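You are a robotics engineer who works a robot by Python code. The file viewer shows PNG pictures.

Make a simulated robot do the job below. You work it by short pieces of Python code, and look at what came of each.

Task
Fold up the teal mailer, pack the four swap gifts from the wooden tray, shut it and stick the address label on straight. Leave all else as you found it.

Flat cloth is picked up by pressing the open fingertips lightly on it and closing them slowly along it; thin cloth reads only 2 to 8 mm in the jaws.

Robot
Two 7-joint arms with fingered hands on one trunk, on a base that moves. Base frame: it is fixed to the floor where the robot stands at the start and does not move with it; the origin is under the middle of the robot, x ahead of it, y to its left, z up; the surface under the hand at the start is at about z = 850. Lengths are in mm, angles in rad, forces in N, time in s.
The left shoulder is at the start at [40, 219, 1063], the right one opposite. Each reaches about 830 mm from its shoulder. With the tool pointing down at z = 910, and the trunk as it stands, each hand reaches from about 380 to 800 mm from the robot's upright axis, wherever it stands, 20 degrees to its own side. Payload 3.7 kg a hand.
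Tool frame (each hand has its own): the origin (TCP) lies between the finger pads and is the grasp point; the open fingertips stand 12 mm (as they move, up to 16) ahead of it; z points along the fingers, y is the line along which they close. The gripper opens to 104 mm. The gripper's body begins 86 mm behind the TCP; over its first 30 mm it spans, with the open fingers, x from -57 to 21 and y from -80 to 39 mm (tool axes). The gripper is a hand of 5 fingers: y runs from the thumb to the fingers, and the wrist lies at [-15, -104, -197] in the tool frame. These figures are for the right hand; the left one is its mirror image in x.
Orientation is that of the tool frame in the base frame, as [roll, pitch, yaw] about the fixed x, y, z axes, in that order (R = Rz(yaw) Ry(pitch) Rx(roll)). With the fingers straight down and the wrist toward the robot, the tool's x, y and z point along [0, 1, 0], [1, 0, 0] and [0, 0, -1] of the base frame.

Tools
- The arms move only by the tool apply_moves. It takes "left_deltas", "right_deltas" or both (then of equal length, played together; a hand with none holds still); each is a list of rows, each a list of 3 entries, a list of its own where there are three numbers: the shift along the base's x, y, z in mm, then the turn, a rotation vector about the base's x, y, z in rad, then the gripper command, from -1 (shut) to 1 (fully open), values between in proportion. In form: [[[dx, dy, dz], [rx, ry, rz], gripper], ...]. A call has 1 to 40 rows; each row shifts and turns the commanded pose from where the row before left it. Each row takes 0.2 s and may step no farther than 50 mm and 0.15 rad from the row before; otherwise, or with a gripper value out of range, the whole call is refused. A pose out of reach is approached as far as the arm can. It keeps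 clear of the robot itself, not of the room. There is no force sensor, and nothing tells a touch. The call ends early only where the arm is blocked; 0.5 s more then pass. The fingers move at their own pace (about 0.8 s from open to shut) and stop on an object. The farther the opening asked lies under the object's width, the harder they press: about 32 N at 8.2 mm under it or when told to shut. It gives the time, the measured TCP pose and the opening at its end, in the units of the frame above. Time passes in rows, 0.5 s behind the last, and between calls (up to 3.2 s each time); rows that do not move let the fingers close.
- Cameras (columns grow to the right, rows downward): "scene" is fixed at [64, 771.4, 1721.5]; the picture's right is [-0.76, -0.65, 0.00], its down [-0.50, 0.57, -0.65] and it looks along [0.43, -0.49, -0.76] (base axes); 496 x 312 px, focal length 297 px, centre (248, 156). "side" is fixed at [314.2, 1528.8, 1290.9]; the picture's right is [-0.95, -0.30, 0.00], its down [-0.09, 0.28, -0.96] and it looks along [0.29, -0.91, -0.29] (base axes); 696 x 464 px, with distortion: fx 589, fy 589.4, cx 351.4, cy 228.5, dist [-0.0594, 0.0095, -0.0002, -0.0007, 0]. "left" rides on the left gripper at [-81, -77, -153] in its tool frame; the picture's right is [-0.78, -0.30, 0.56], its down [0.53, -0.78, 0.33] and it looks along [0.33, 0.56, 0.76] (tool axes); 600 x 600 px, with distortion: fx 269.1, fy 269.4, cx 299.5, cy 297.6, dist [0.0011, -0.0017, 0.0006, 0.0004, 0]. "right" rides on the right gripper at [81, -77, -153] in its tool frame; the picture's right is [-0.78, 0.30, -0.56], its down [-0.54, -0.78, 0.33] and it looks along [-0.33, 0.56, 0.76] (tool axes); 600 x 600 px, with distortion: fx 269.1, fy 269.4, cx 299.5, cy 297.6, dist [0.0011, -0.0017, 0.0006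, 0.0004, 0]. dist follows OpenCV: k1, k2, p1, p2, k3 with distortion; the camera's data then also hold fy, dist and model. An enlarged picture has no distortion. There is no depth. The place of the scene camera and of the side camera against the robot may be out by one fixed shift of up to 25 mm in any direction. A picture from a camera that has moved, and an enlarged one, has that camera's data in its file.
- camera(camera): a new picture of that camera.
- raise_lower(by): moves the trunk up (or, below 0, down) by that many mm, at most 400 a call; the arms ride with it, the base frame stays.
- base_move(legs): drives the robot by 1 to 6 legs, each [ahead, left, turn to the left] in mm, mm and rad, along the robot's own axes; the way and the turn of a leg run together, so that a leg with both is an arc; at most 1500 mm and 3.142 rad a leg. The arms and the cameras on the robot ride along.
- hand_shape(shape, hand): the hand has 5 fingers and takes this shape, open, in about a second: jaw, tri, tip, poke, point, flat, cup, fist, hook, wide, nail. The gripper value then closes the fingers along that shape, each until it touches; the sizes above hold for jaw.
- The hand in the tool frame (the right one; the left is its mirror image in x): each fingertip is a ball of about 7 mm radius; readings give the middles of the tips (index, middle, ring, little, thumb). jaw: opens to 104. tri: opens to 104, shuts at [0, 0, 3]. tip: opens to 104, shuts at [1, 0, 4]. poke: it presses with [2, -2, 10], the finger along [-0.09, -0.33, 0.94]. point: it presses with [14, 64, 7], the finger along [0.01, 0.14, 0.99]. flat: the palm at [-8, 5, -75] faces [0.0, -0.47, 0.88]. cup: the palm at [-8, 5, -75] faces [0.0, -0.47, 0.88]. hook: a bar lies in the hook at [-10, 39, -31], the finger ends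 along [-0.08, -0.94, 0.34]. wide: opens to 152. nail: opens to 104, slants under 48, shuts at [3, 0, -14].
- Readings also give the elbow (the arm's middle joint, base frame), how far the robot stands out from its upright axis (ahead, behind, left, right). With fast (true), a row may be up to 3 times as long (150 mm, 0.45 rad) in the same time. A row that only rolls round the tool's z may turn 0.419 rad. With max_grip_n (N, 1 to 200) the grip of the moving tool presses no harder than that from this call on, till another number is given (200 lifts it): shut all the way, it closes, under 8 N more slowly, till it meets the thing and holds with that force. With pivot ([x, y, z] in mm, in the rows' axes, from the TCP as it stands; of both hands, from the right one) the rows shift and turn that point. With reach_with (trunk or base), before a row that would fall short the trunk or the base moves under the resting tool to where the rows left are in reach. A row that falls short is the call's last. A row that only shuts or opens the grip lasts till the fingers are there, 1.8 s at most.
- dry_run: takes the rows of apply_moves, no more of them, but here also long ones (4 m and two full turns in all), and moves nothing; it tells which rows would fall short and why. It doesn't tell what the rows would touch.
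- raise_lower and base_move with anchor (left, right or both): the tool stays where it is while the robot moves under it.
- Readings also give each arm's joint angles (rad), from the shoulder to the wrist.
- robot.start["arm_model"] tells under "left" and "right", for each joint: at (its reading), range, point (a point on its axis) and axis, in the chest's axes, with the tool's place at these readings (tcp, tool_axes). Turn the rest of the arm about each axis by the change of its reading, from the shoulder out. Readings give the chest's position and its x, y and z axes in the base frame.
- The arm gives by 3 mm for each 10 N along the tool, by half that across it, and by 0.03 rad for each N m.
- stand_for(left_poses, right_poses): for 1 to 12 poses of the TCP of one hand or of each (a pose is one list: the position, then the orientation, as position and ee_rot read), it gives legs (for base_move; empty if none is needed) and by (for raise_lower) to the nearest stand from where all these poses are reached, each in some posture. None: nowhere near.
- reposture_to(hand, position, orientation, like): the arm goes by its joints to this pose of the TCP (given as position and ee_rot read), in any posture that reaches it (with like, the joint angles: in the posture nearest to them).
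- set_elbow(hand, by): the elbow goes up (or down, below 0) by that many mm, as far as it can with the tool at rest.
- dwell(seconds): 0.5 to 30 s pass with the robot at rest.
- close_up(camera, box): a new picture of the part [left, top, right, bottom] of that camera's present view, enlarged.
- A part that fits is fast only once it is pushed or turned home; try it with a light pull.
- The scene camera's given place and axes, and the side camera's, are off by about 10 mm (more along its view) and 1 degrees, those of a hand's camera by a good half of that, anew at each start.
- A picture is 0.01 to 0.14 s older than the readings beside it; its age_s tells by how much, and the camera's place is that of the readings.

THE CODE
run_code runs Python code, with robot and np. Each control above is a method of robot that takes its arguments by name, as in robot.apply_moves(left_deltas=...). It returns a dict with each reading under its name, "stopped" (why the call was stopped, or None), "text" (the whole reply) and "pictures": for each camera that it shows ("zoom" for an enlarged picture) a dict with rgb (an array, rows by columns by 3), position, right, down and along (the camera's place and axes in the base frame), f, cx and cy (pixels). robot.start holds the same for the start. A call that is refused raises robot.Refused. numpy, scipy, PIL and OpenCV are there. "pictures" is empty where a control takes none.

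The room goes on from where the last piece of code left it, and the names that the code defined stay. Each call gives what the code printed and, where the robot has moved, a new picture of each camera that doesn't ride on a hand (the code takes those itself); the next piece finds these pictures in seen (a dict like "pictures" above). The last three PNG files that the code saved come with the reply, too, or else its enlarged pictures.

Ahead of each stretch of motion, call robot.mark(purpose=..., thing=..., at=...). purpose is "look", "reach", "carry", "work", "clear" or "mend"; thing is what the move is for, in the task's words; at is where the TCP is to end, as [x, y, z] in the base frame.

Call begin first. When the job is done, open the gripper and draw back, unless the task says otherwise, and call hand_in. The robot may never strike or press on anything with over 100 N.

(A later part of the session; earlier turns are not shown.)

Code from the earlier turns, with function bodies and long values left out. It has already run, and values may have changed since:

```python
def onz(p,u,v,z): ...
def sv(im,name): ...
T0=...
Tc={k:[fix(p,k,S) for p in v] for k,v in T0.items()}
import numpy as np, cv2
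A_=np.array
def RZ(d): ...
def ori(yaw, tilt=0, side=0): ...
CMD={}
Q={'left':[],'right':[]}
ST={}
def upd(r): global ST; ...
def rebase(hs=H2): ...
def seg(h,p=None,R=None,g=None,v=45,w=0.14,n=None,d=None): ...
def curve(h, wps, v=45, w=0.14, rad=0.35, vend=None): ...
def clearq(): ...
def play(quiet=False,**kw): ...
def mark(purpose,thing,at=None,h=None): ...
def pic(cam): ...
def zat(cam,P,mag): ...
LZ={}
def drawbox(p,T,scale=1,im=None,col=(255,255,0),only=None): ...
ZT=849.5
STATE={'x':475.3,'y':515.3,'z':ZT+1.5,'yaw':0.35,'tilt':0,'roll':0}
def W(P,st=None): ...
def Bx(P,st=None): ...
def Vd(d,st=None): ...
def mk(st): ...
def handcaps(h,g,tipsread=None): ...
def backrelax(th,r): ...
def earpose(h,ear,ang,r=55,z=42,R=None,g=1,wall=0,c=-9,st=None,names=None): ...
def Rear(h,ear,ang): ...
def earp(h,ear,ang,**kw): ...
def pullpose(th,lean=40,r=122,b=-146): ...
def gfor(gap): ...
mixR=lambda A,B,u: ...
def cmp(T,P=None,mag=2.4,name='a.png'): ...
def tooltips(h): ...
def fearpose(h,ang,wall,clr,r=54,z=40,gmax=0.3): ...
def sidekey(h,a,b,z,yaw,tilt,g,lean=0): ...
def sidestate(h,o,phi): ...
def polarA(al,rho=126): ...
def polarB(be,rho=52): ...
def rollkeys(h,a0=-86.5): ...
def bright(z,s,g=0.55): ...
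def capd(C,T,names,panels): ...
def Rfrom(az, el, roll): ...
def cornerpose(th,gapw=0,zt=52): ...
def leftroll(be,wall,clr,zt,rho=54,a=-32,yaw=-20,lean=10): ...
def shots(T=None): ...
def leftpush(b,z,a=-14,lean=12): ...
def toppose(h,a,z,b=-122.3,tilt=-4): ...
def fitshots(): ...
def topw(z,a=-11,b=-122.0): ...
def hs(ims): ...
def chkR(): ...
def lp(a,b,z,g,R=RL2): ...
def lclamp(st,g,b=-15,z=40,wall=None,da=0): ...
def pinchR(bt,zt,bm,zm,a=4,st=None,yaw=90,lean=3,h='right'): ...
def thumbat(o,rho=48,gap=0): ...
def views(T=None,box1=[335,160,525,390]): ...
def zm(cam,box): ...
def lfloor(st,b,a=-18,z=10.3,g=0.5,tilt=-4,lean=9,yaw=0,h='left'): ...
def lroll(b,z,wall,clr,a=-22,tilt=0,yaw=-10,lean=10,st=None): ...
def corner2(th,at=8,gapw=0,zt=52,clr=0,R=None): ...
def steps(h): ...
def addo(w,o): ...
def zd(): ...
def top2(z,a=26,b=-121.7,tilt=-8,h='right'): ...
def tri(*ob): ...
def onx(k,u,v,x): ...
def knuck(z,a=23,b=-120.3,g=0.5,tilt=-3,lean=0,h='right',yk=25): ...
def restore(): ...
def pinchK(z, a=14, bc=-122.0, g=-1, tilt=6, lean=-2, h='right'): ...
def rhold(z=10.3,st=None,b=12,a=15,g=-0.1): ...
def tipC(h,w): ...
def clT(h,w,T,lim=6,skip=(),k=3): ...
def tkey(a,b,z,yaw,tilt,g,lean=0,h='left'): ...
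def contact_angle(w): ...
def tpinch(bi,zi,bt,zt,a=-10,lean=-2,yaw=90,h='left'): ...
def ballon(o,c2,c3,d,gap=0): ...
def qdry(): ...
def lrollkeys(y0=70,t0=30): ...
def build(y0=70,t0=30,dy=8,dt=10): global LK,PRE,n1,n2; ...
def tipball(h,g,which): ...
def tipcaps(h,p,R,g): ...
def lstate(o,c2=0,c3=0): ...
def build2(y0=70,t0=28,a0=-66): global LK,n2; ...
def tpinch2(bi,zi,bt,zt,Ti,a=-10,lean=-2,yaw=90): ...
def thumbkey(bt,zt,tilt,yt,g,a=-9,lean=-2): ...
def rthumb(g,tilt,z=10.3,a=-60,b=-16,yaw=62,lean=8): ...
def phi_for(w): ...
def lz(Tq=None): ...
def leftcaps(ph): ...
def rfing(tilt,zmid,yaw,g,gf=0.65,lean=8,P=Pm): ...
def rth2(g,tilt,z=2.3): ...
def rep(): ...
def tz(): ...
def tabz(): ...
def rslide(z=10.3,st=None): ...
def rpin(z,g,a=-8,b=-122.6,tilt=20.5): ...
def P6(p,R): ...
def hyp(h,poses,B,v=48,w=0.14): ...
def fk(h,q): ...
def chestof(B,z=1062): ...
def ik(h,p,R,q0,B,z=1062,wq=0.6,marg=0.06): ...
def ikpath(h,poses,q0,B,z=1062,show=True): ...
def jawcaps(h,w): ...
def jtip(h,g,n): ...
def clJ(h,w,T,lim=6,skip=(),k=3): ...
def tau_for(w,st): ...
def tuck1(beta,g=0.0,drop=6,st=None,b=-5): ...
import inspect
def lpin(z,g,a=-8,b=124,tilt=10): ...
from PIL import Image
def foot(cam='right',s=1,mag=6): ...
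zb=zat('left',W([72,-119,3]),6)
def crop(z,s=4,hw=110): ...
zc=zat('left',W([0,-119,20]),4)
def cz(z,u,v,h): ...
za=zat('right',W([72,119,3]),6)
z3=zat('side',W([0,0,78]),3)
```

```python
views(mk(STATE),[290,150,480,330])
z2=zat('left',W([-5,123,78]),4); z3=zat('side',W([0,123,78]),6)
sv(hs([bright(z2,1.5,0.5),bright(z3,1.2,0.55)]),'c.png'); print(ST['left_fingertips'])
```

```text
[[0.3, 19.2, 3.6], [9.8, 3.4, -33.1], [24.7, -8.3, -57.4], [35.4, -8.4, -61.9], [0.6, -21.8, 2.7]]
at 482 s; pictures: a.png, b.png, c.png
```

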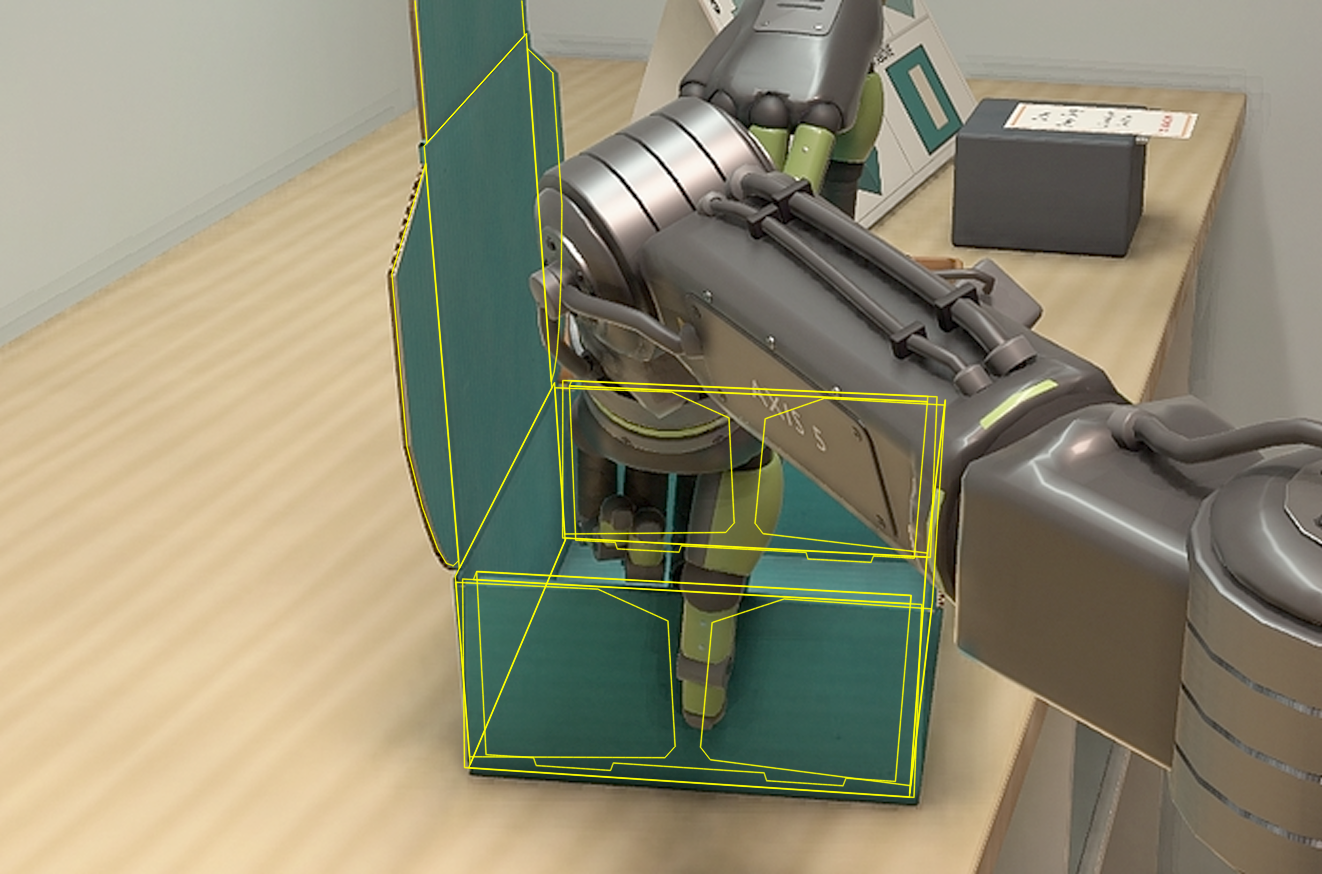

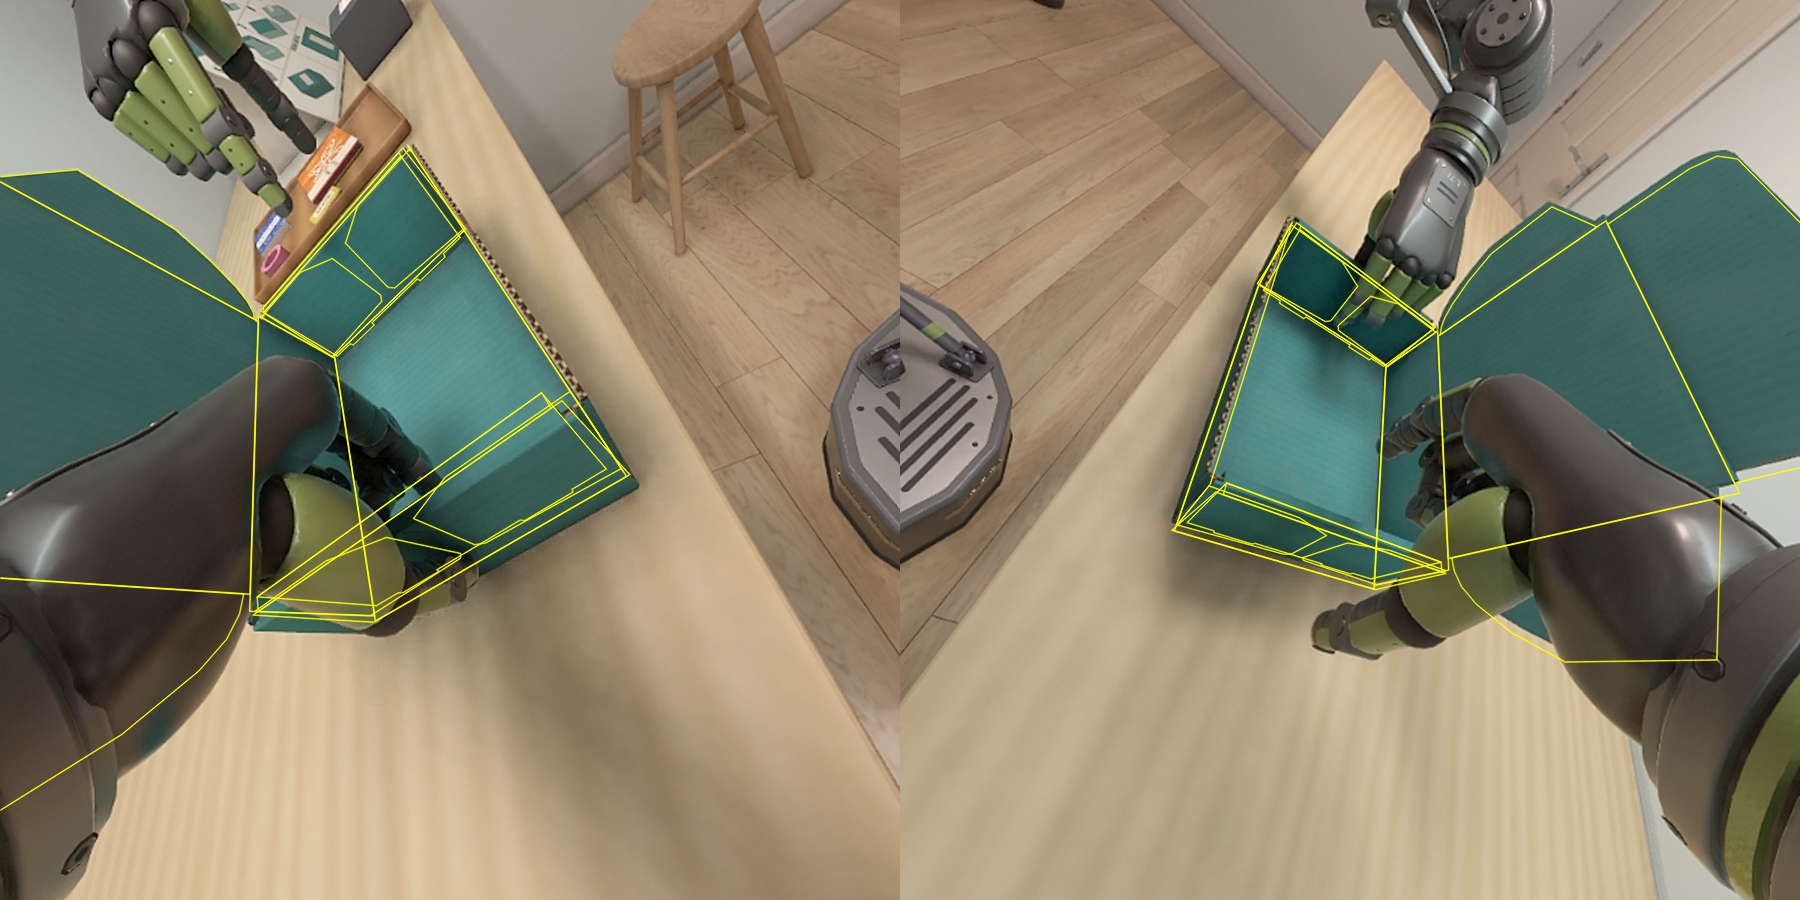

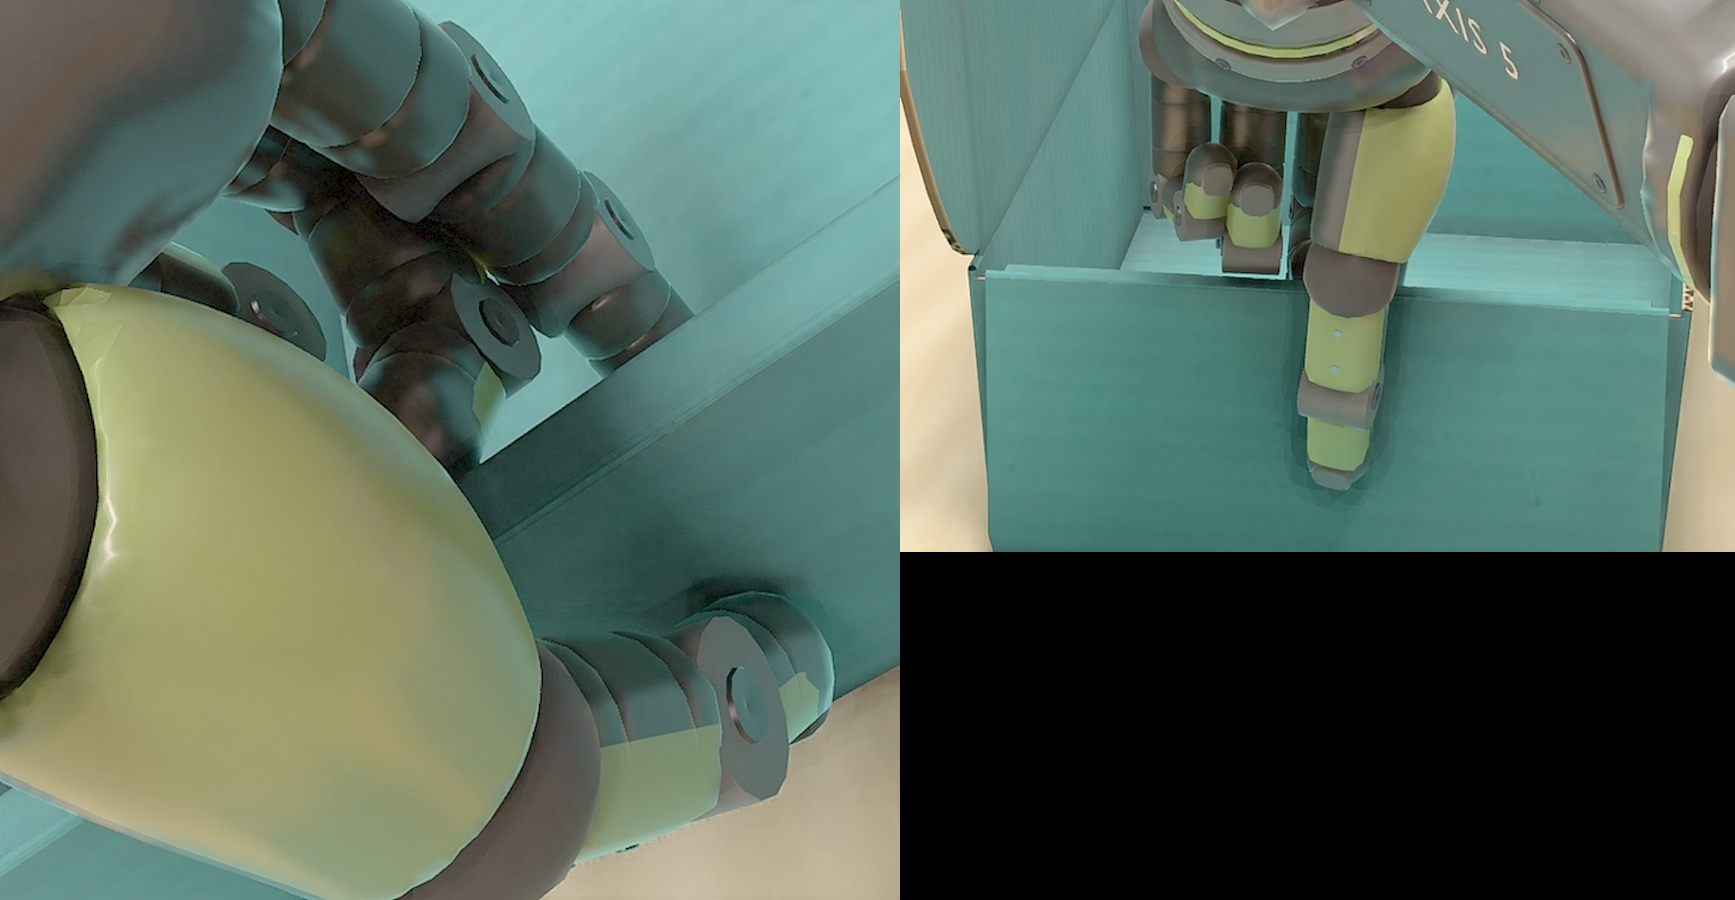

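```python
STATE['x']+=-5*np.sin(np.radians(8)); STATE['y']+=5*np.cos(np.radians(8))
p0,R0,_=CMD['left']
clearq(); seg('left',p0+Vd([0,2,10]),R0,-0.45,n=1); seg('left',p0+Vd([0,5,26]),R0,-0.3,n=1); seg('left',p0+Vd([0,6,50]),R0,-0.1,n=1)
curve('left',[(p0+Vd([-5,15,90]),R0,0.0),(A_([400,870,1010.]),ori(-60,25,0),0.2)],v=45)
T=mk(STATE)
print(len(Q['left']),steps('left'),qdry())
for w in Q['left']: print(Bx(w[0]).round(0),clT('left',w,T,lim=8,k=2))
```

```text
12 (np.float64(42.82963774842408), np.float64(0.13753463591361179)) every row is in reach
[ -8. 118.  48.] [(-4.6, 'midK', 'inL'), (-4.3, 'midKD', 'inL')]
[ -8. 121.  64.] []
[ -8. 122.  88.] []
[-15. 137. 127.] []
[-26. 171. 133.] []
[-38. 205. 137.] []
[-49. 239. 141.] []
[-60. 273. 145.] []
[-71. 308. 149.] []
[-82. 342. 153.] []
[-94. 376. 157.] []
[-105.  410.  160.] []
at 482 s; pictures: scene, side
```

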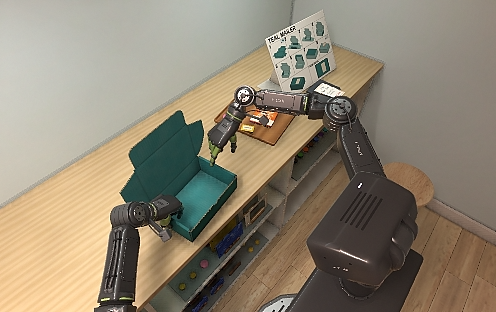

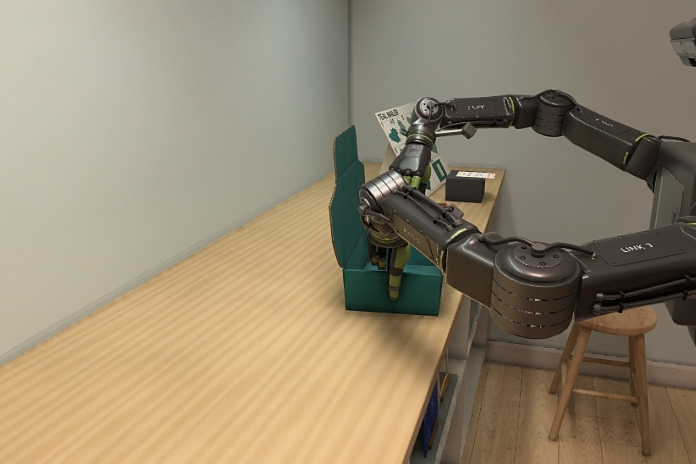

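```python
clearq(); seg('left',p0+Vd([0,2,10]),R0,-0.45,n=1); seg('left',p0+Vd([0,5,26]),R0,-0.3,n=1); seg('left',p0+Vd([0,6,50]),R0,-0.1,n=1)
curve('left',[(p0+Vd([-5,15,90]),R0,0.0),(A_([345,860,1000.]),ori(-55,28,0),0.2)],v=45)
print(len(Q['left']),steps('left'),qdry())
mark('clear','left side wall of the teal mailer',h='left'); play()
views(mk(STATE),[290,150,480,330]); sv(hs(foot()),'c.png')
```

```text
12 (np.float64(41.216828713498764), np.float64(0.1313948891440389)) every row is in reach
l at [ 343.8  858.6 1000.4] off [-1.2 -1.4  0.4] [-0.2 -0.2  0.1] w 62.5 q [ 1.28  1.4  -0.9   1.62  2.5  -1.9  -2.03] elb [107.8, 1034.6, 1059.3]
r at [562.  341.4 971.2] off [ 3.3 -2.2 -0.3] [-0.   0.3 -0.2] w 85.2 q [ 1.97  0.68 -1.98  1.19 -0.55  1.18  1.93] elb [289.6, 103.1, 1159.2]
t 485.2 stopped None chest [3.7, 503.8, 1066.2]
at 485 s; pictures: scene, side, a.png, b.png, c.png
```

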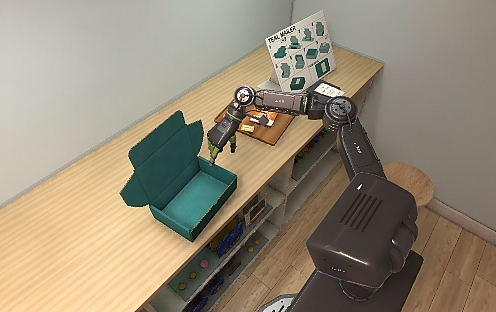

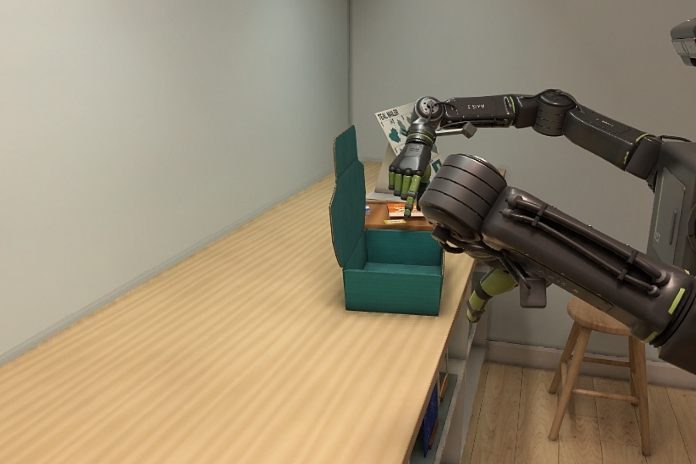

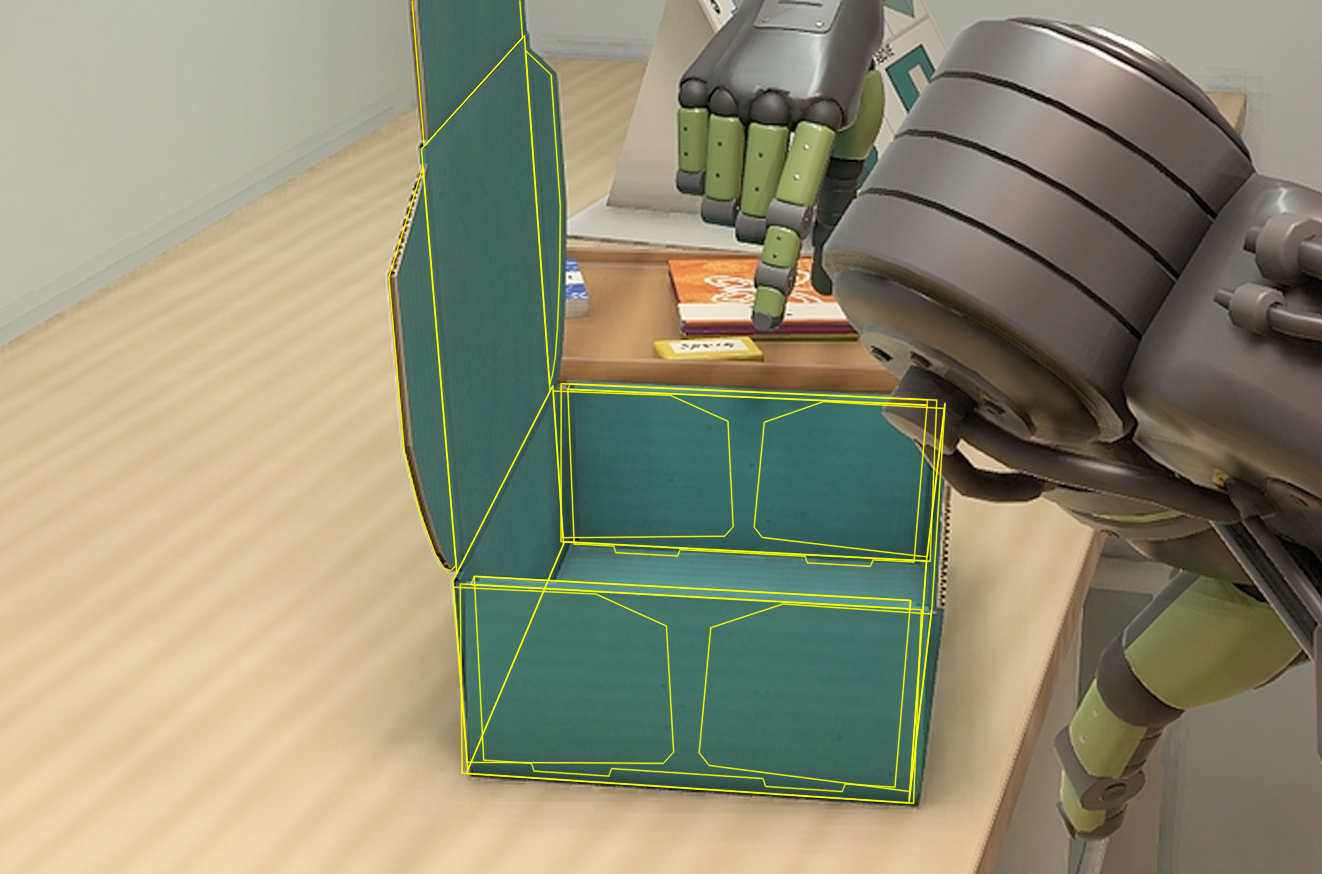

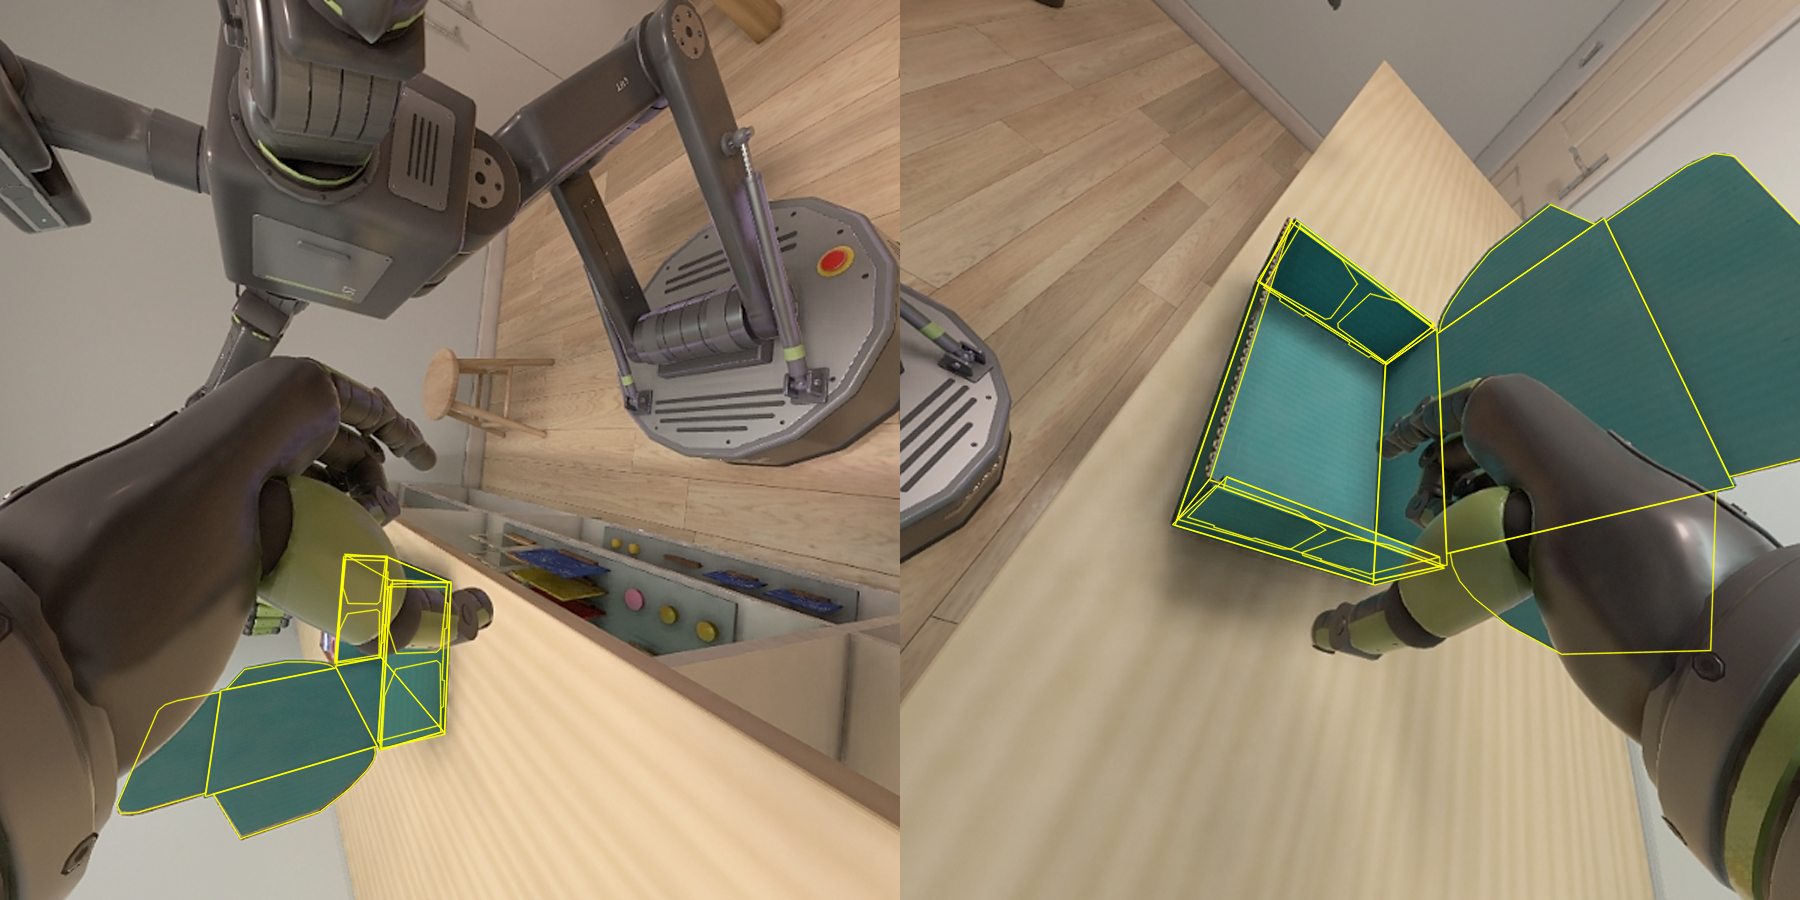

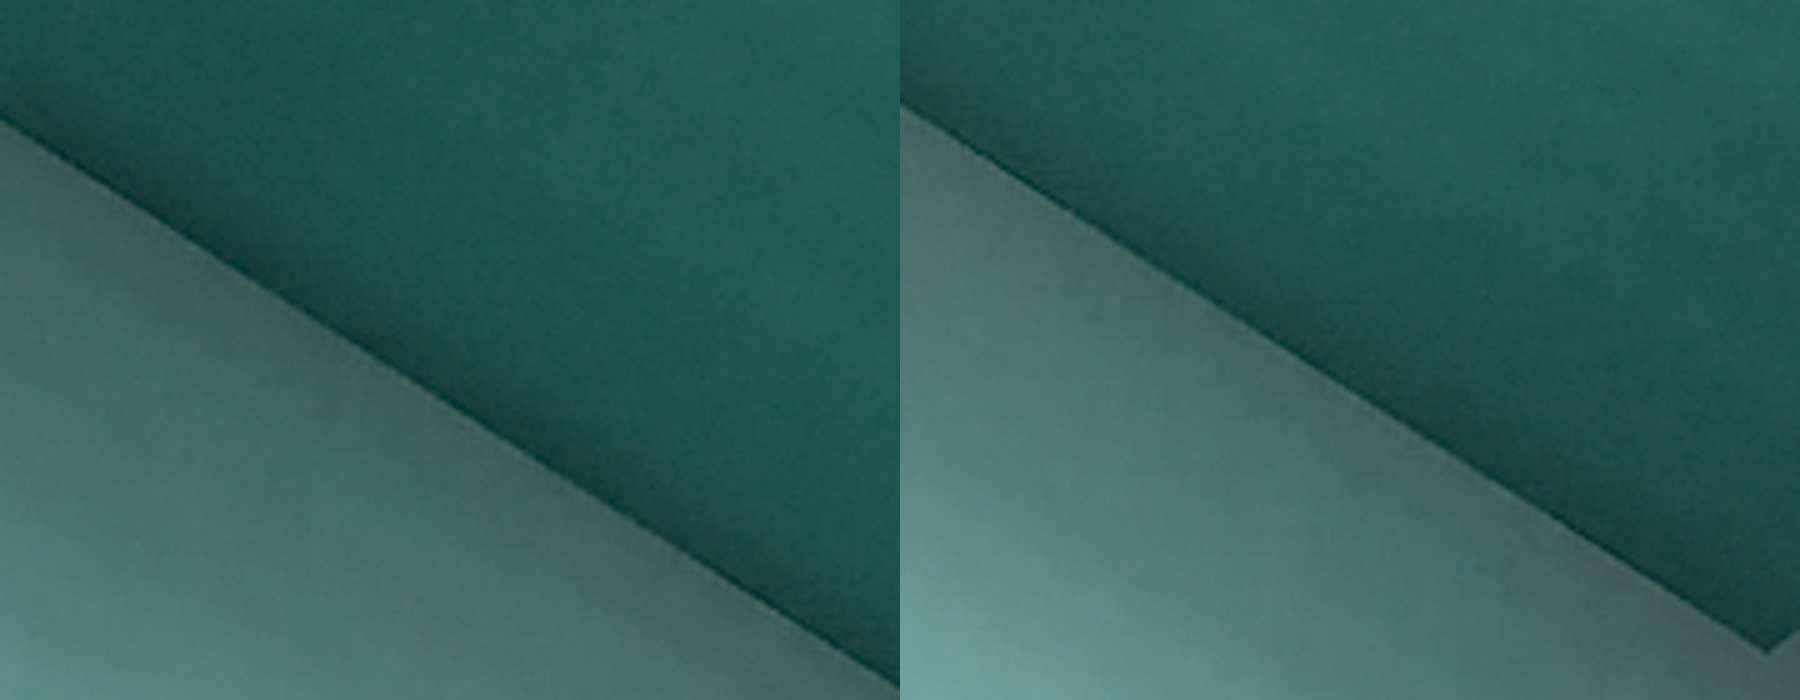

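```python
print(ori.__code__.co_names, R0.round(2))
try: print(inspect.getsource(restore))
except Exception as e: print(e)
R0=A_([[0,1,0],[1,0,0],[0,0,-1.]])
print(ori(0).round(2),ori(-70,21).round(2),CMD['left'][1].round(2))
import types
used=set()
for k,v in list(globals().items()):
    if isinstance(v,types.FunctionType):
        def names(c):
            s=set(c.co_names)
            for x in c.co_consts:
                if isinstance(x,types.CodeType): s|=names(x)
            return s
        used|={n for n in names(v.__code__) if n in globals() and not isinstance(globals()[n],(types.FunctionType,types.ModuleType))}
print(sorted(used))
```

```text
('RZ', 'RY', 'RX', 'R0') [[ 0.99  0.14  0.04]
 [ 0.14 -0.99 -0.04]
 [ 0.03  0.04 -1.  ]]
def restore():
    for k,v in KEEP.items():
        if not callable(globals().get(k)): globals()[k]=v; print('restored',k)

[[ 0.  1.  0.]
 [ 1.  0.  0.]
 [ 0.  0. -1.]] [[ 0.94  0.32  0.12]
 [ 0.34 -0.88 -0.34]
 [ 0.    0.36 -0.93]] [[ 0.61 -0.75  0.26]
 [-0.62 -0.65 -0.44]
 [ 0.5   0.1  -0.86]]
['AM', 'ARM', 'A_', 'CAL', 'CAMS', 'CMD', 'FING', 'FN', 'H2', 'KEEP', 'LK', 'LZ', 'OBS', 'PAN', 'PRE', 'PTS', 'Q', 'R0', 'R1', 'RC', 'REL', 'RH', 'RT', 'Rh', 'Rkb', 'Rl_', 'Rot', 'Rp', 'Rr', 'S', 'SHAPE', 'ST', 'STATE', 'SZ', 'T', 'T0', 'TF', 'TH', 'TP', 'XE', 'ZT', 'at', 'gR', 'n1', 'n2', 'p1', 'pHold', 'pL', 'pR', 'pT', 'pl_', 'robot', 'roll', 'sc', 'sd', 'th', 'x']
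at 485 s; pictures: none, as the robot has not moved
```

```python
zs=zm('scene',[205,75,305,155]); zd=zm('side',[355,160,505,240])
sv(bright(zs,2.8,0.8),'a.png'); sv(bright(zd,2.4,0.8),'b.png')
print(zs['rgb'].shape,zd['rgb'].shape)
print(type(T0),list(T0.keys()) if isinstance(T0,dict) else None, type(Tc), list(Tc.keys()) if isinstance(Tc,dict) else None)
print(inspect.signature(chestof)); 
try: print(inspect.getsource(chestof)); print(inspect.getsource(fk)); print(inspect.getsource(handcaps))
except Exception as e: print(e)
for c in jawcaps('right',(A_([0,0,0.]),np.eye(3),1.0)): print(c[0],c[1].round(0),c[2].round(0),c[3])
```

```text
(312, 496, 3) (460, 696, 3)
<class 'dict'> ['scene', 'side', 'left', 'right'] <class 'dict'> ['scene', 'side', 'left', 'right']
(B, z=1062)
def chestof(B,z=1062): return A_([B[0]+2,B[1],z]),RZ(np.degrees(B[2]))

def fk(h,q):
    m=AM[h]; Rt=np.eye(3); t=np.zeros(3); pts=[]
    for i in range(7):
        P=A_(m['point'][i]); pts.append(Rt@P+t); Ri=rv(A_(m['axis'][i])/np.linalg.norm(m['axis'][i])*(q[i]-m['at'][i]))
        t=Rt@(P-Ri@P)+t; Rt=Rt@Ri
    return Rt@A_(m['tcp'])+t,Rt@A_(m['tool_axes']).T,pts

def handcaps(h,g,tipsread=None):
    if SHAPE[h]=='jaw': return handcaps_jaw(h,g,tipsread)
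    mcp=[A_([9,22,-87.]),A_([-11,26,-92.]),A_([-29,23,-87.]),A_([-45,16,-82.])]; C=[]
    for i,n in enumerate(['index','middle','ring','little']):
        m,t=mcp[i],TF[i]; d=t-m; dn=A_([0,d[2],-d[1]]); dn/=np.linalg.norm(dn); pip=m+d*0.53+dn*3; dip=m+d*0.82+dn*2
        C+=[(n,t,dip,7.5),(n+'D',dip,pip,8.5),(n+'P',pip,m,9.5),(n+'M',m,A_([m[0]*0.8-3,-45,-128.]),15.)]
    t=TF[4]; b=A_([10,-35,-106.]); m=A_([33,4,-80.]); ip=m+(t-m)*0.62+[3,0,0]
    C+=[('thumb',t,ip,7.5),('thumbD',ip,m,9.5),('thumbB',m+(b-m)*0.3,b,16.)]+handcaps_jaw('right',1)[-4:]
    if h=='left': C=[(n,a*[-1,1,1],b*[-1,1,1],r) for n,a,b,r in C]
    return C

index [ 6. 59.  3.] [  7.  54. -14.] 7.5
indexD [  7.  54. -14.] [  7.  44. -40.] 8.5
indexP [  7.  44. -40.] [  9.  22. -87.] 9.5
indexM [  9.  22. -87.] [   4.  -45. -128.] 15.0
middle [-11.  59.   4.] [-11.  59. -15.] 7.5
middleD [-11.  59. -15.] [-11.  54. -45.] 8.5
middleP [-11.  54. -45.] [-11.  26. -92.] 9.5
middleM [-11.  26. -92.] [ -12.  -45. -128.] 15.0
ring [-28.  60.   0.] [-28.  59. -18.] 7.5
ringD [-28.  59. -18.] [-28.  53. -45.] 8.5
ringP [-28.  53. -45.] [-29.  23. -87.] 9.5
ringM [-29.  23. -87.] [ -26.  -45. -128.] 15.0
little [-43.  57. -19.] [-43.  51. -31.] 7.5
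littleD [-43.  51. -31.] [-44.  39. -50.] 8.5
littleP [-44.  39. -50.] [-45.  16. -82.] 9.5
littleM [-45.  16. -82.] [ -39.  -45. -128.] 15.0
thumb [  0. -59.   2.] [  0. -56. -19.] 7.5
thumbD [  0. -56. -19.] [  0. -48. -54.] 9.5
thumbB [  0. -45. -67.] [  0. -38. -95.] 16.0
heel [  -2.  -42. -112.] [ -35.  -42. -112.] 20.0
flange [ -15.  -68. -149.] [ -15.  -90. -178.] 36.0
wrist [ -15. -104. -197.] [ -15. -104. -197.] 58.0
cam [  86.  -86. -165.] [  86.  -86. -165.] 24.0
at 485 s; pictures: a.png, b.png
```

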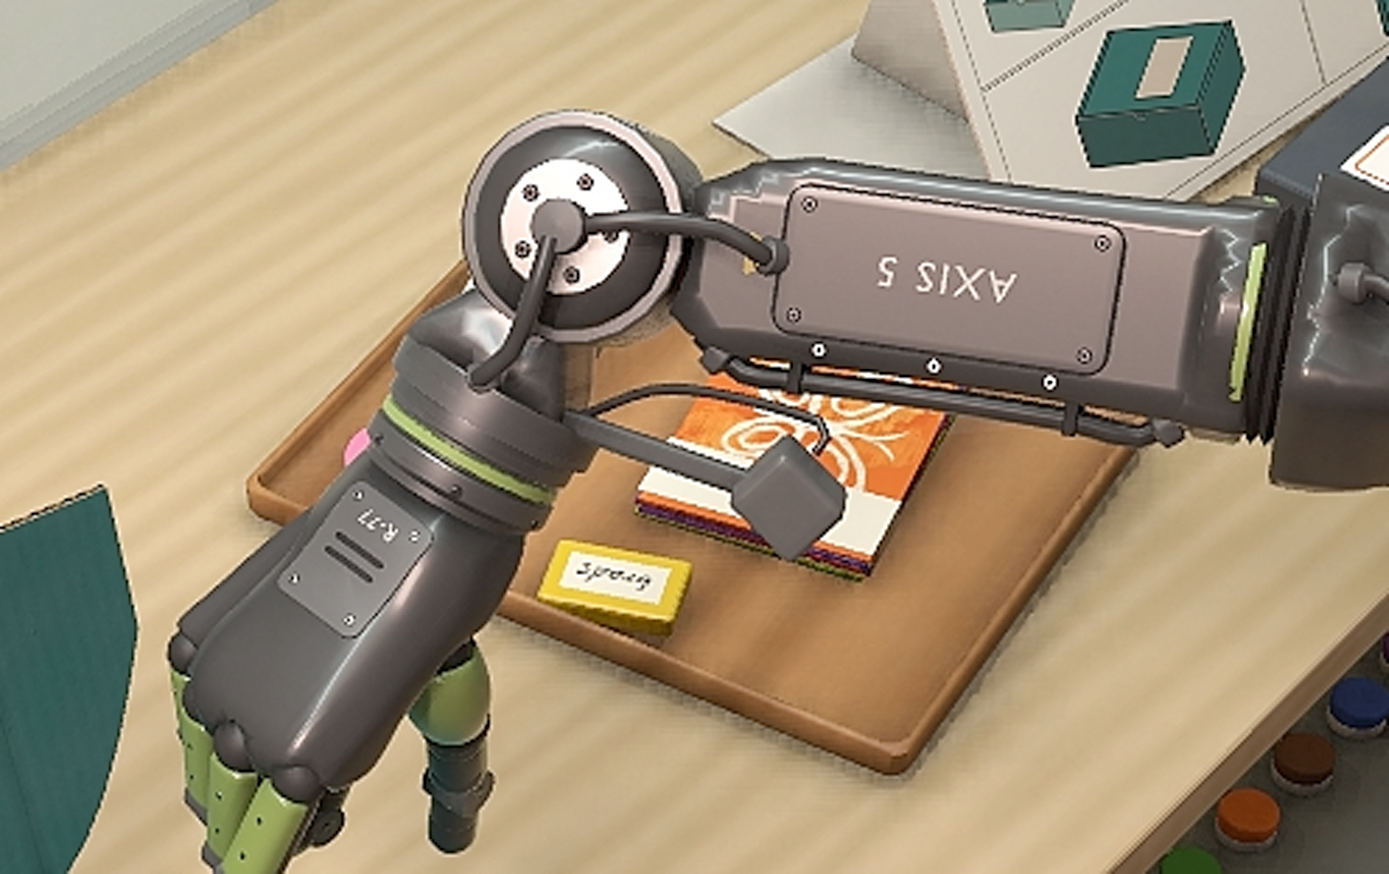

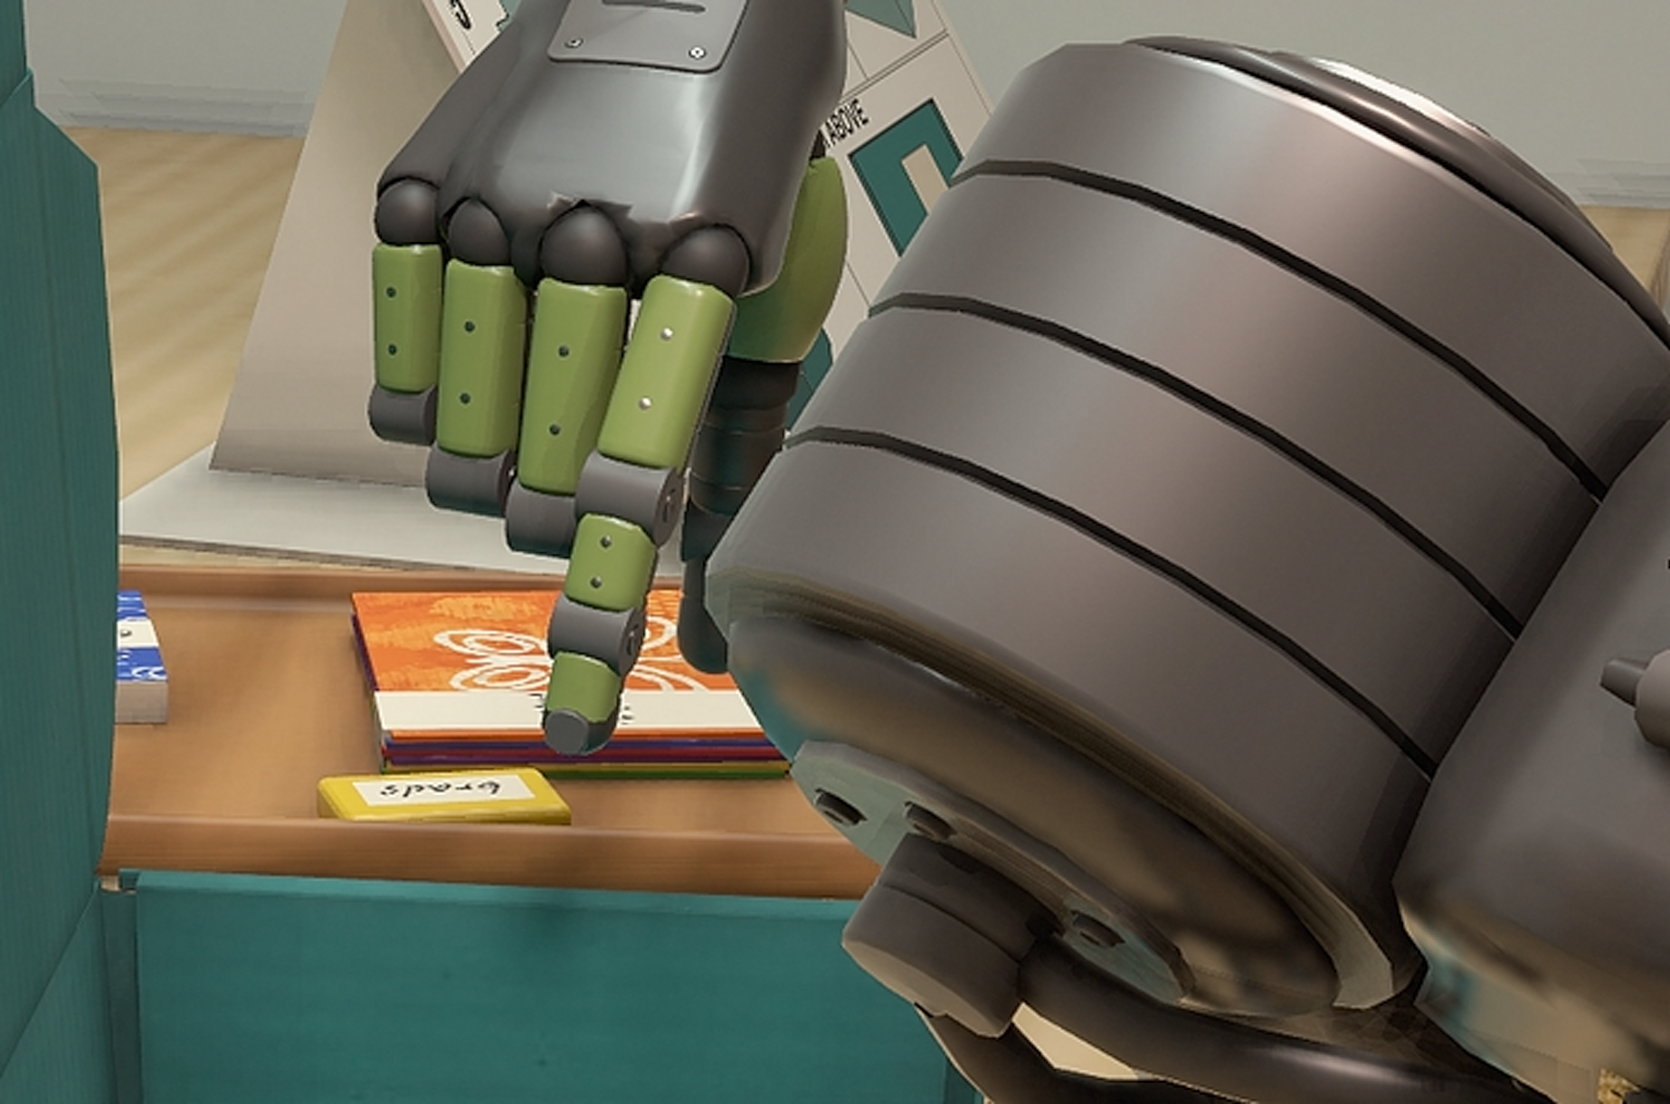

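```python
B0=A_(ST['robot x, y, heading'],float); B1=A_([100,290,0.14])
def ride(w,Ba,Bb):
    Rr_=RZ(np.degrees(Bb[2]-Ba[2])); return Rr_@(w[0]-A_([Ba[0],Ba[1],0]))+A_([Bb[0],Bb[1],0]),Rr_@w[1],w[2]
T=mk(STATE)
def arc(Ba,leg,u):
    # way and turn run together
    n=40; x,y,t=Ba
    for i in range(n):
        tt=t+leg[2]*u/n/2; x+=(leg[0]*np.cos(tt)-leg[1]*np.sin(tt))*u/n; y+=(leg[0]*np.sin(tt)+leg[1]*np.cos(tt))*u/n; t+=leg[2]*u/n
    return A_([x,y,t])
for legs in ([[82,-222,0.13]],[[0,-100,0],[88,-122,0.13]]):
    Bc=B0.copy(); out=[]
    for leg in legs:
        for u in np.linspace(0.1,1,10):
            Bu=arc(Bc,leg,u); out.append((clT('right',ride(CMD['right'],B0,Bu),T,lim=150,k=1,skip=('table',)),clT('left',ride(CMD['left'],B0,Bu),T,lim=150,k=1,skip=('table',))))
        Bc=Bu
    print(legs,Bc.round(2)); print([o[0][0] for o in out if o[0]]); print([o[1][0] for o in out if o[1]])
qn=A_(ST['right_joint angles']); pg=(A_([659,-37,965.]),ori(18))
qg,e=ik('right',*pg,A_([1.8,0.7,-1.6,1.3,1.5,-1.3,0.3]),B1); print(qg.round(2),e)
c_,Rc_=chestof(B1)
for u in np.linspace(0,1,9):
    p,R,_=fk('right',qn+(qg-qn)*u); w=(c_+Rc_@p,Rc_@R,0.6); print(round(u,2),w[0].round(0),clT('right',w,T,lim=200,k=1))
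```

```text
[[82, -222, 0.13]] [ 99.63 289.82   0.14]
[(39.3, 'index', 'spR'), (37.1, 'index', 'spR'), (32.1, 'littleM', 'flR'), (24.6, 'litKP', 'flR'), (16.8, 'litKP', 'flR'), (18.4, 'litKP', 'flR'), (28.9, 'litKP', 'flR'), (41.8, 'ringKP', 'flR'), (49.3, 'indexD', 'flR'), (59.9, 'indexD', 'flR')]
[(139.1, 'index', 'outL'), (125.7, 'index', 'outL')]
[[0, -100, 0], [88, -122, 0.13]] [ 99.13 289.92   0.14]
[(41.3, 'index', 'spR'), (38.3, 'index', 'spR'), (37.2, 'index', 'spR'), (37.1, 'index', 'spR'), (39.0, 'index', 'spR'), (42.7, 'index', 'spR'), (48.0, 'index', 'spR'), (54.5, 'index', 'outR'), (61.5, 'index', 'outR'), (69.2, 'index', 'outR'), (69.9, 'litKP', 'flR'), (64.1, 'litKP', 'flR'), (59.6, 'litKP', 'flR'), (56.7, 'litKP', 'flR'), (55.5, 'litKP', 'flR'), (56.2, 'litKP', 'flR'), (58.8, 'litKP', 'flR'), (59.2, 'indexD', 'flR'), (58.6, 'indexD', 'flR'), (59.9, 'indexD', 'flR')]
[(149.0, 'index', 'outL'), (141.2, 'index', 'outL'), (133.6, 'index', 'outL'), (126.1, 'index', 'front')]
[ 1.78  1.31 -1.5   1.68  1.52 -1.2   0.22] 0.0014115528773435834
0.0 [674. 199. 969.] [(63.2, 'indexD', 'flR')]
0.12 [ 710.  236. 1024.] [(37.6, 'index', 'flR')]
0.25 [ 753.  231. 1085.] [(98.5, 'index', 'flR')]
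0.38 [ 796.  187. 1127.] [(181.2, 'thumb', 'flR')]
0.5 [ 825.  120. 1134.] []
0.62 [ 829.   52. 1106.] []
0.75 [ 802.    1. 1056.] [(168.5, 'thumb', 'table')]
0.88 [ 743.  -27. 1003.] [(128.5, 'thumb', 'table')]
1.0 [659. -37. 965.] [(103.9, 'index', 'table')]
at 485 s; pictures: none, as the robot has not moved
```

```python
clearq(); p_,R_,g_=CMD['right']
curve('right',[(A_([525,215,990.]),RZ(-8)@R_,0.6)],v=40)
print(steps('right'),qdry()); mark('clear','teal mailer',h='right'); play()
robot.mark(purpose='reach',thing='swap gifts in the wooden tray',at=[659,-37,965])
r=robot.base_move(legs=[[82,-222,0.13]]); upd(r); rebase(); print(r['stopped'],r['robot x, y, heading'],r['right_position'],r['left_position'],r['right_joint angles'],r['chest position'])
```

```text
(np.float64(33.55226863208625), np.float64(0.034906585039886605)) every row is in reach
l at [ 343.8  858.7 1000.5] off [-1.2 -1.3  0.5] [-0.1 -0.1  0.2] w 62.5 q [ 1.28  1.39 -0.9   1.61  2.5  -1.91 -2.03] elb [108.2, 1032.2, 1056.4]
r at [526.6 213.  989.6] off [ 1.6 -2.  -0.4] [0.1 0.1 0.3] w 85.2 q [ 2.07  0.97 -2.01  1.26 -0.63  1.29  1.93] elb [219.6, 36.0, 1154.8]
t 487.1 stopped None chest [3.2, 503.3, 1066.2]
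None [101.2, 288.8, 0.134] [659.7, 69.1, 989.2] [396.8, 687.0, 1002.1] [2.07, 0.974, -2.011, 1.264, -0.625, 1.299, 1.936] [103.8, 290.0, 1066.5]
at 489 s; pictures: scene, side
```

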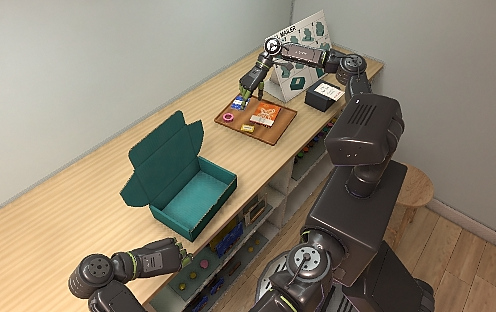

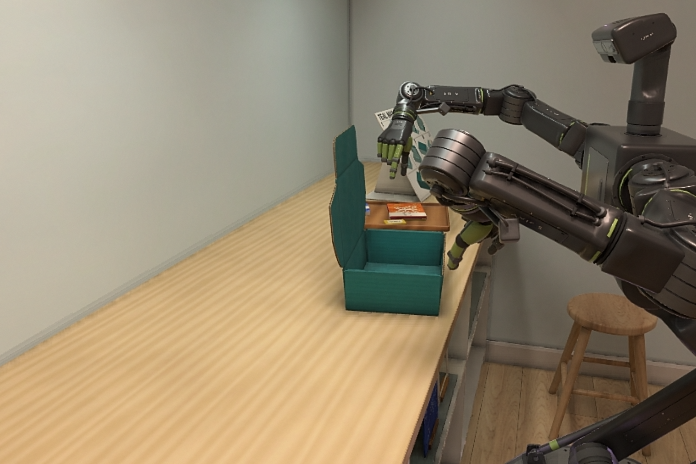

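```python
pr=pic('right'); sv(bright(pr,1.5,0.85),'a.png')
zs=zm('scene',[210,85,305,150]); LZ['s']=(zs,3.0); sv(bright(zs,3.0,0.85),'b.png')
zr=zat('right',A_([715,25,862.]),2.2); LZ['r']=(zr,2.5); sv(bright(zr,2.5,0.85),'c.png')
```

```text
at 489 s; pictures: a.png, b.png, c.png
```

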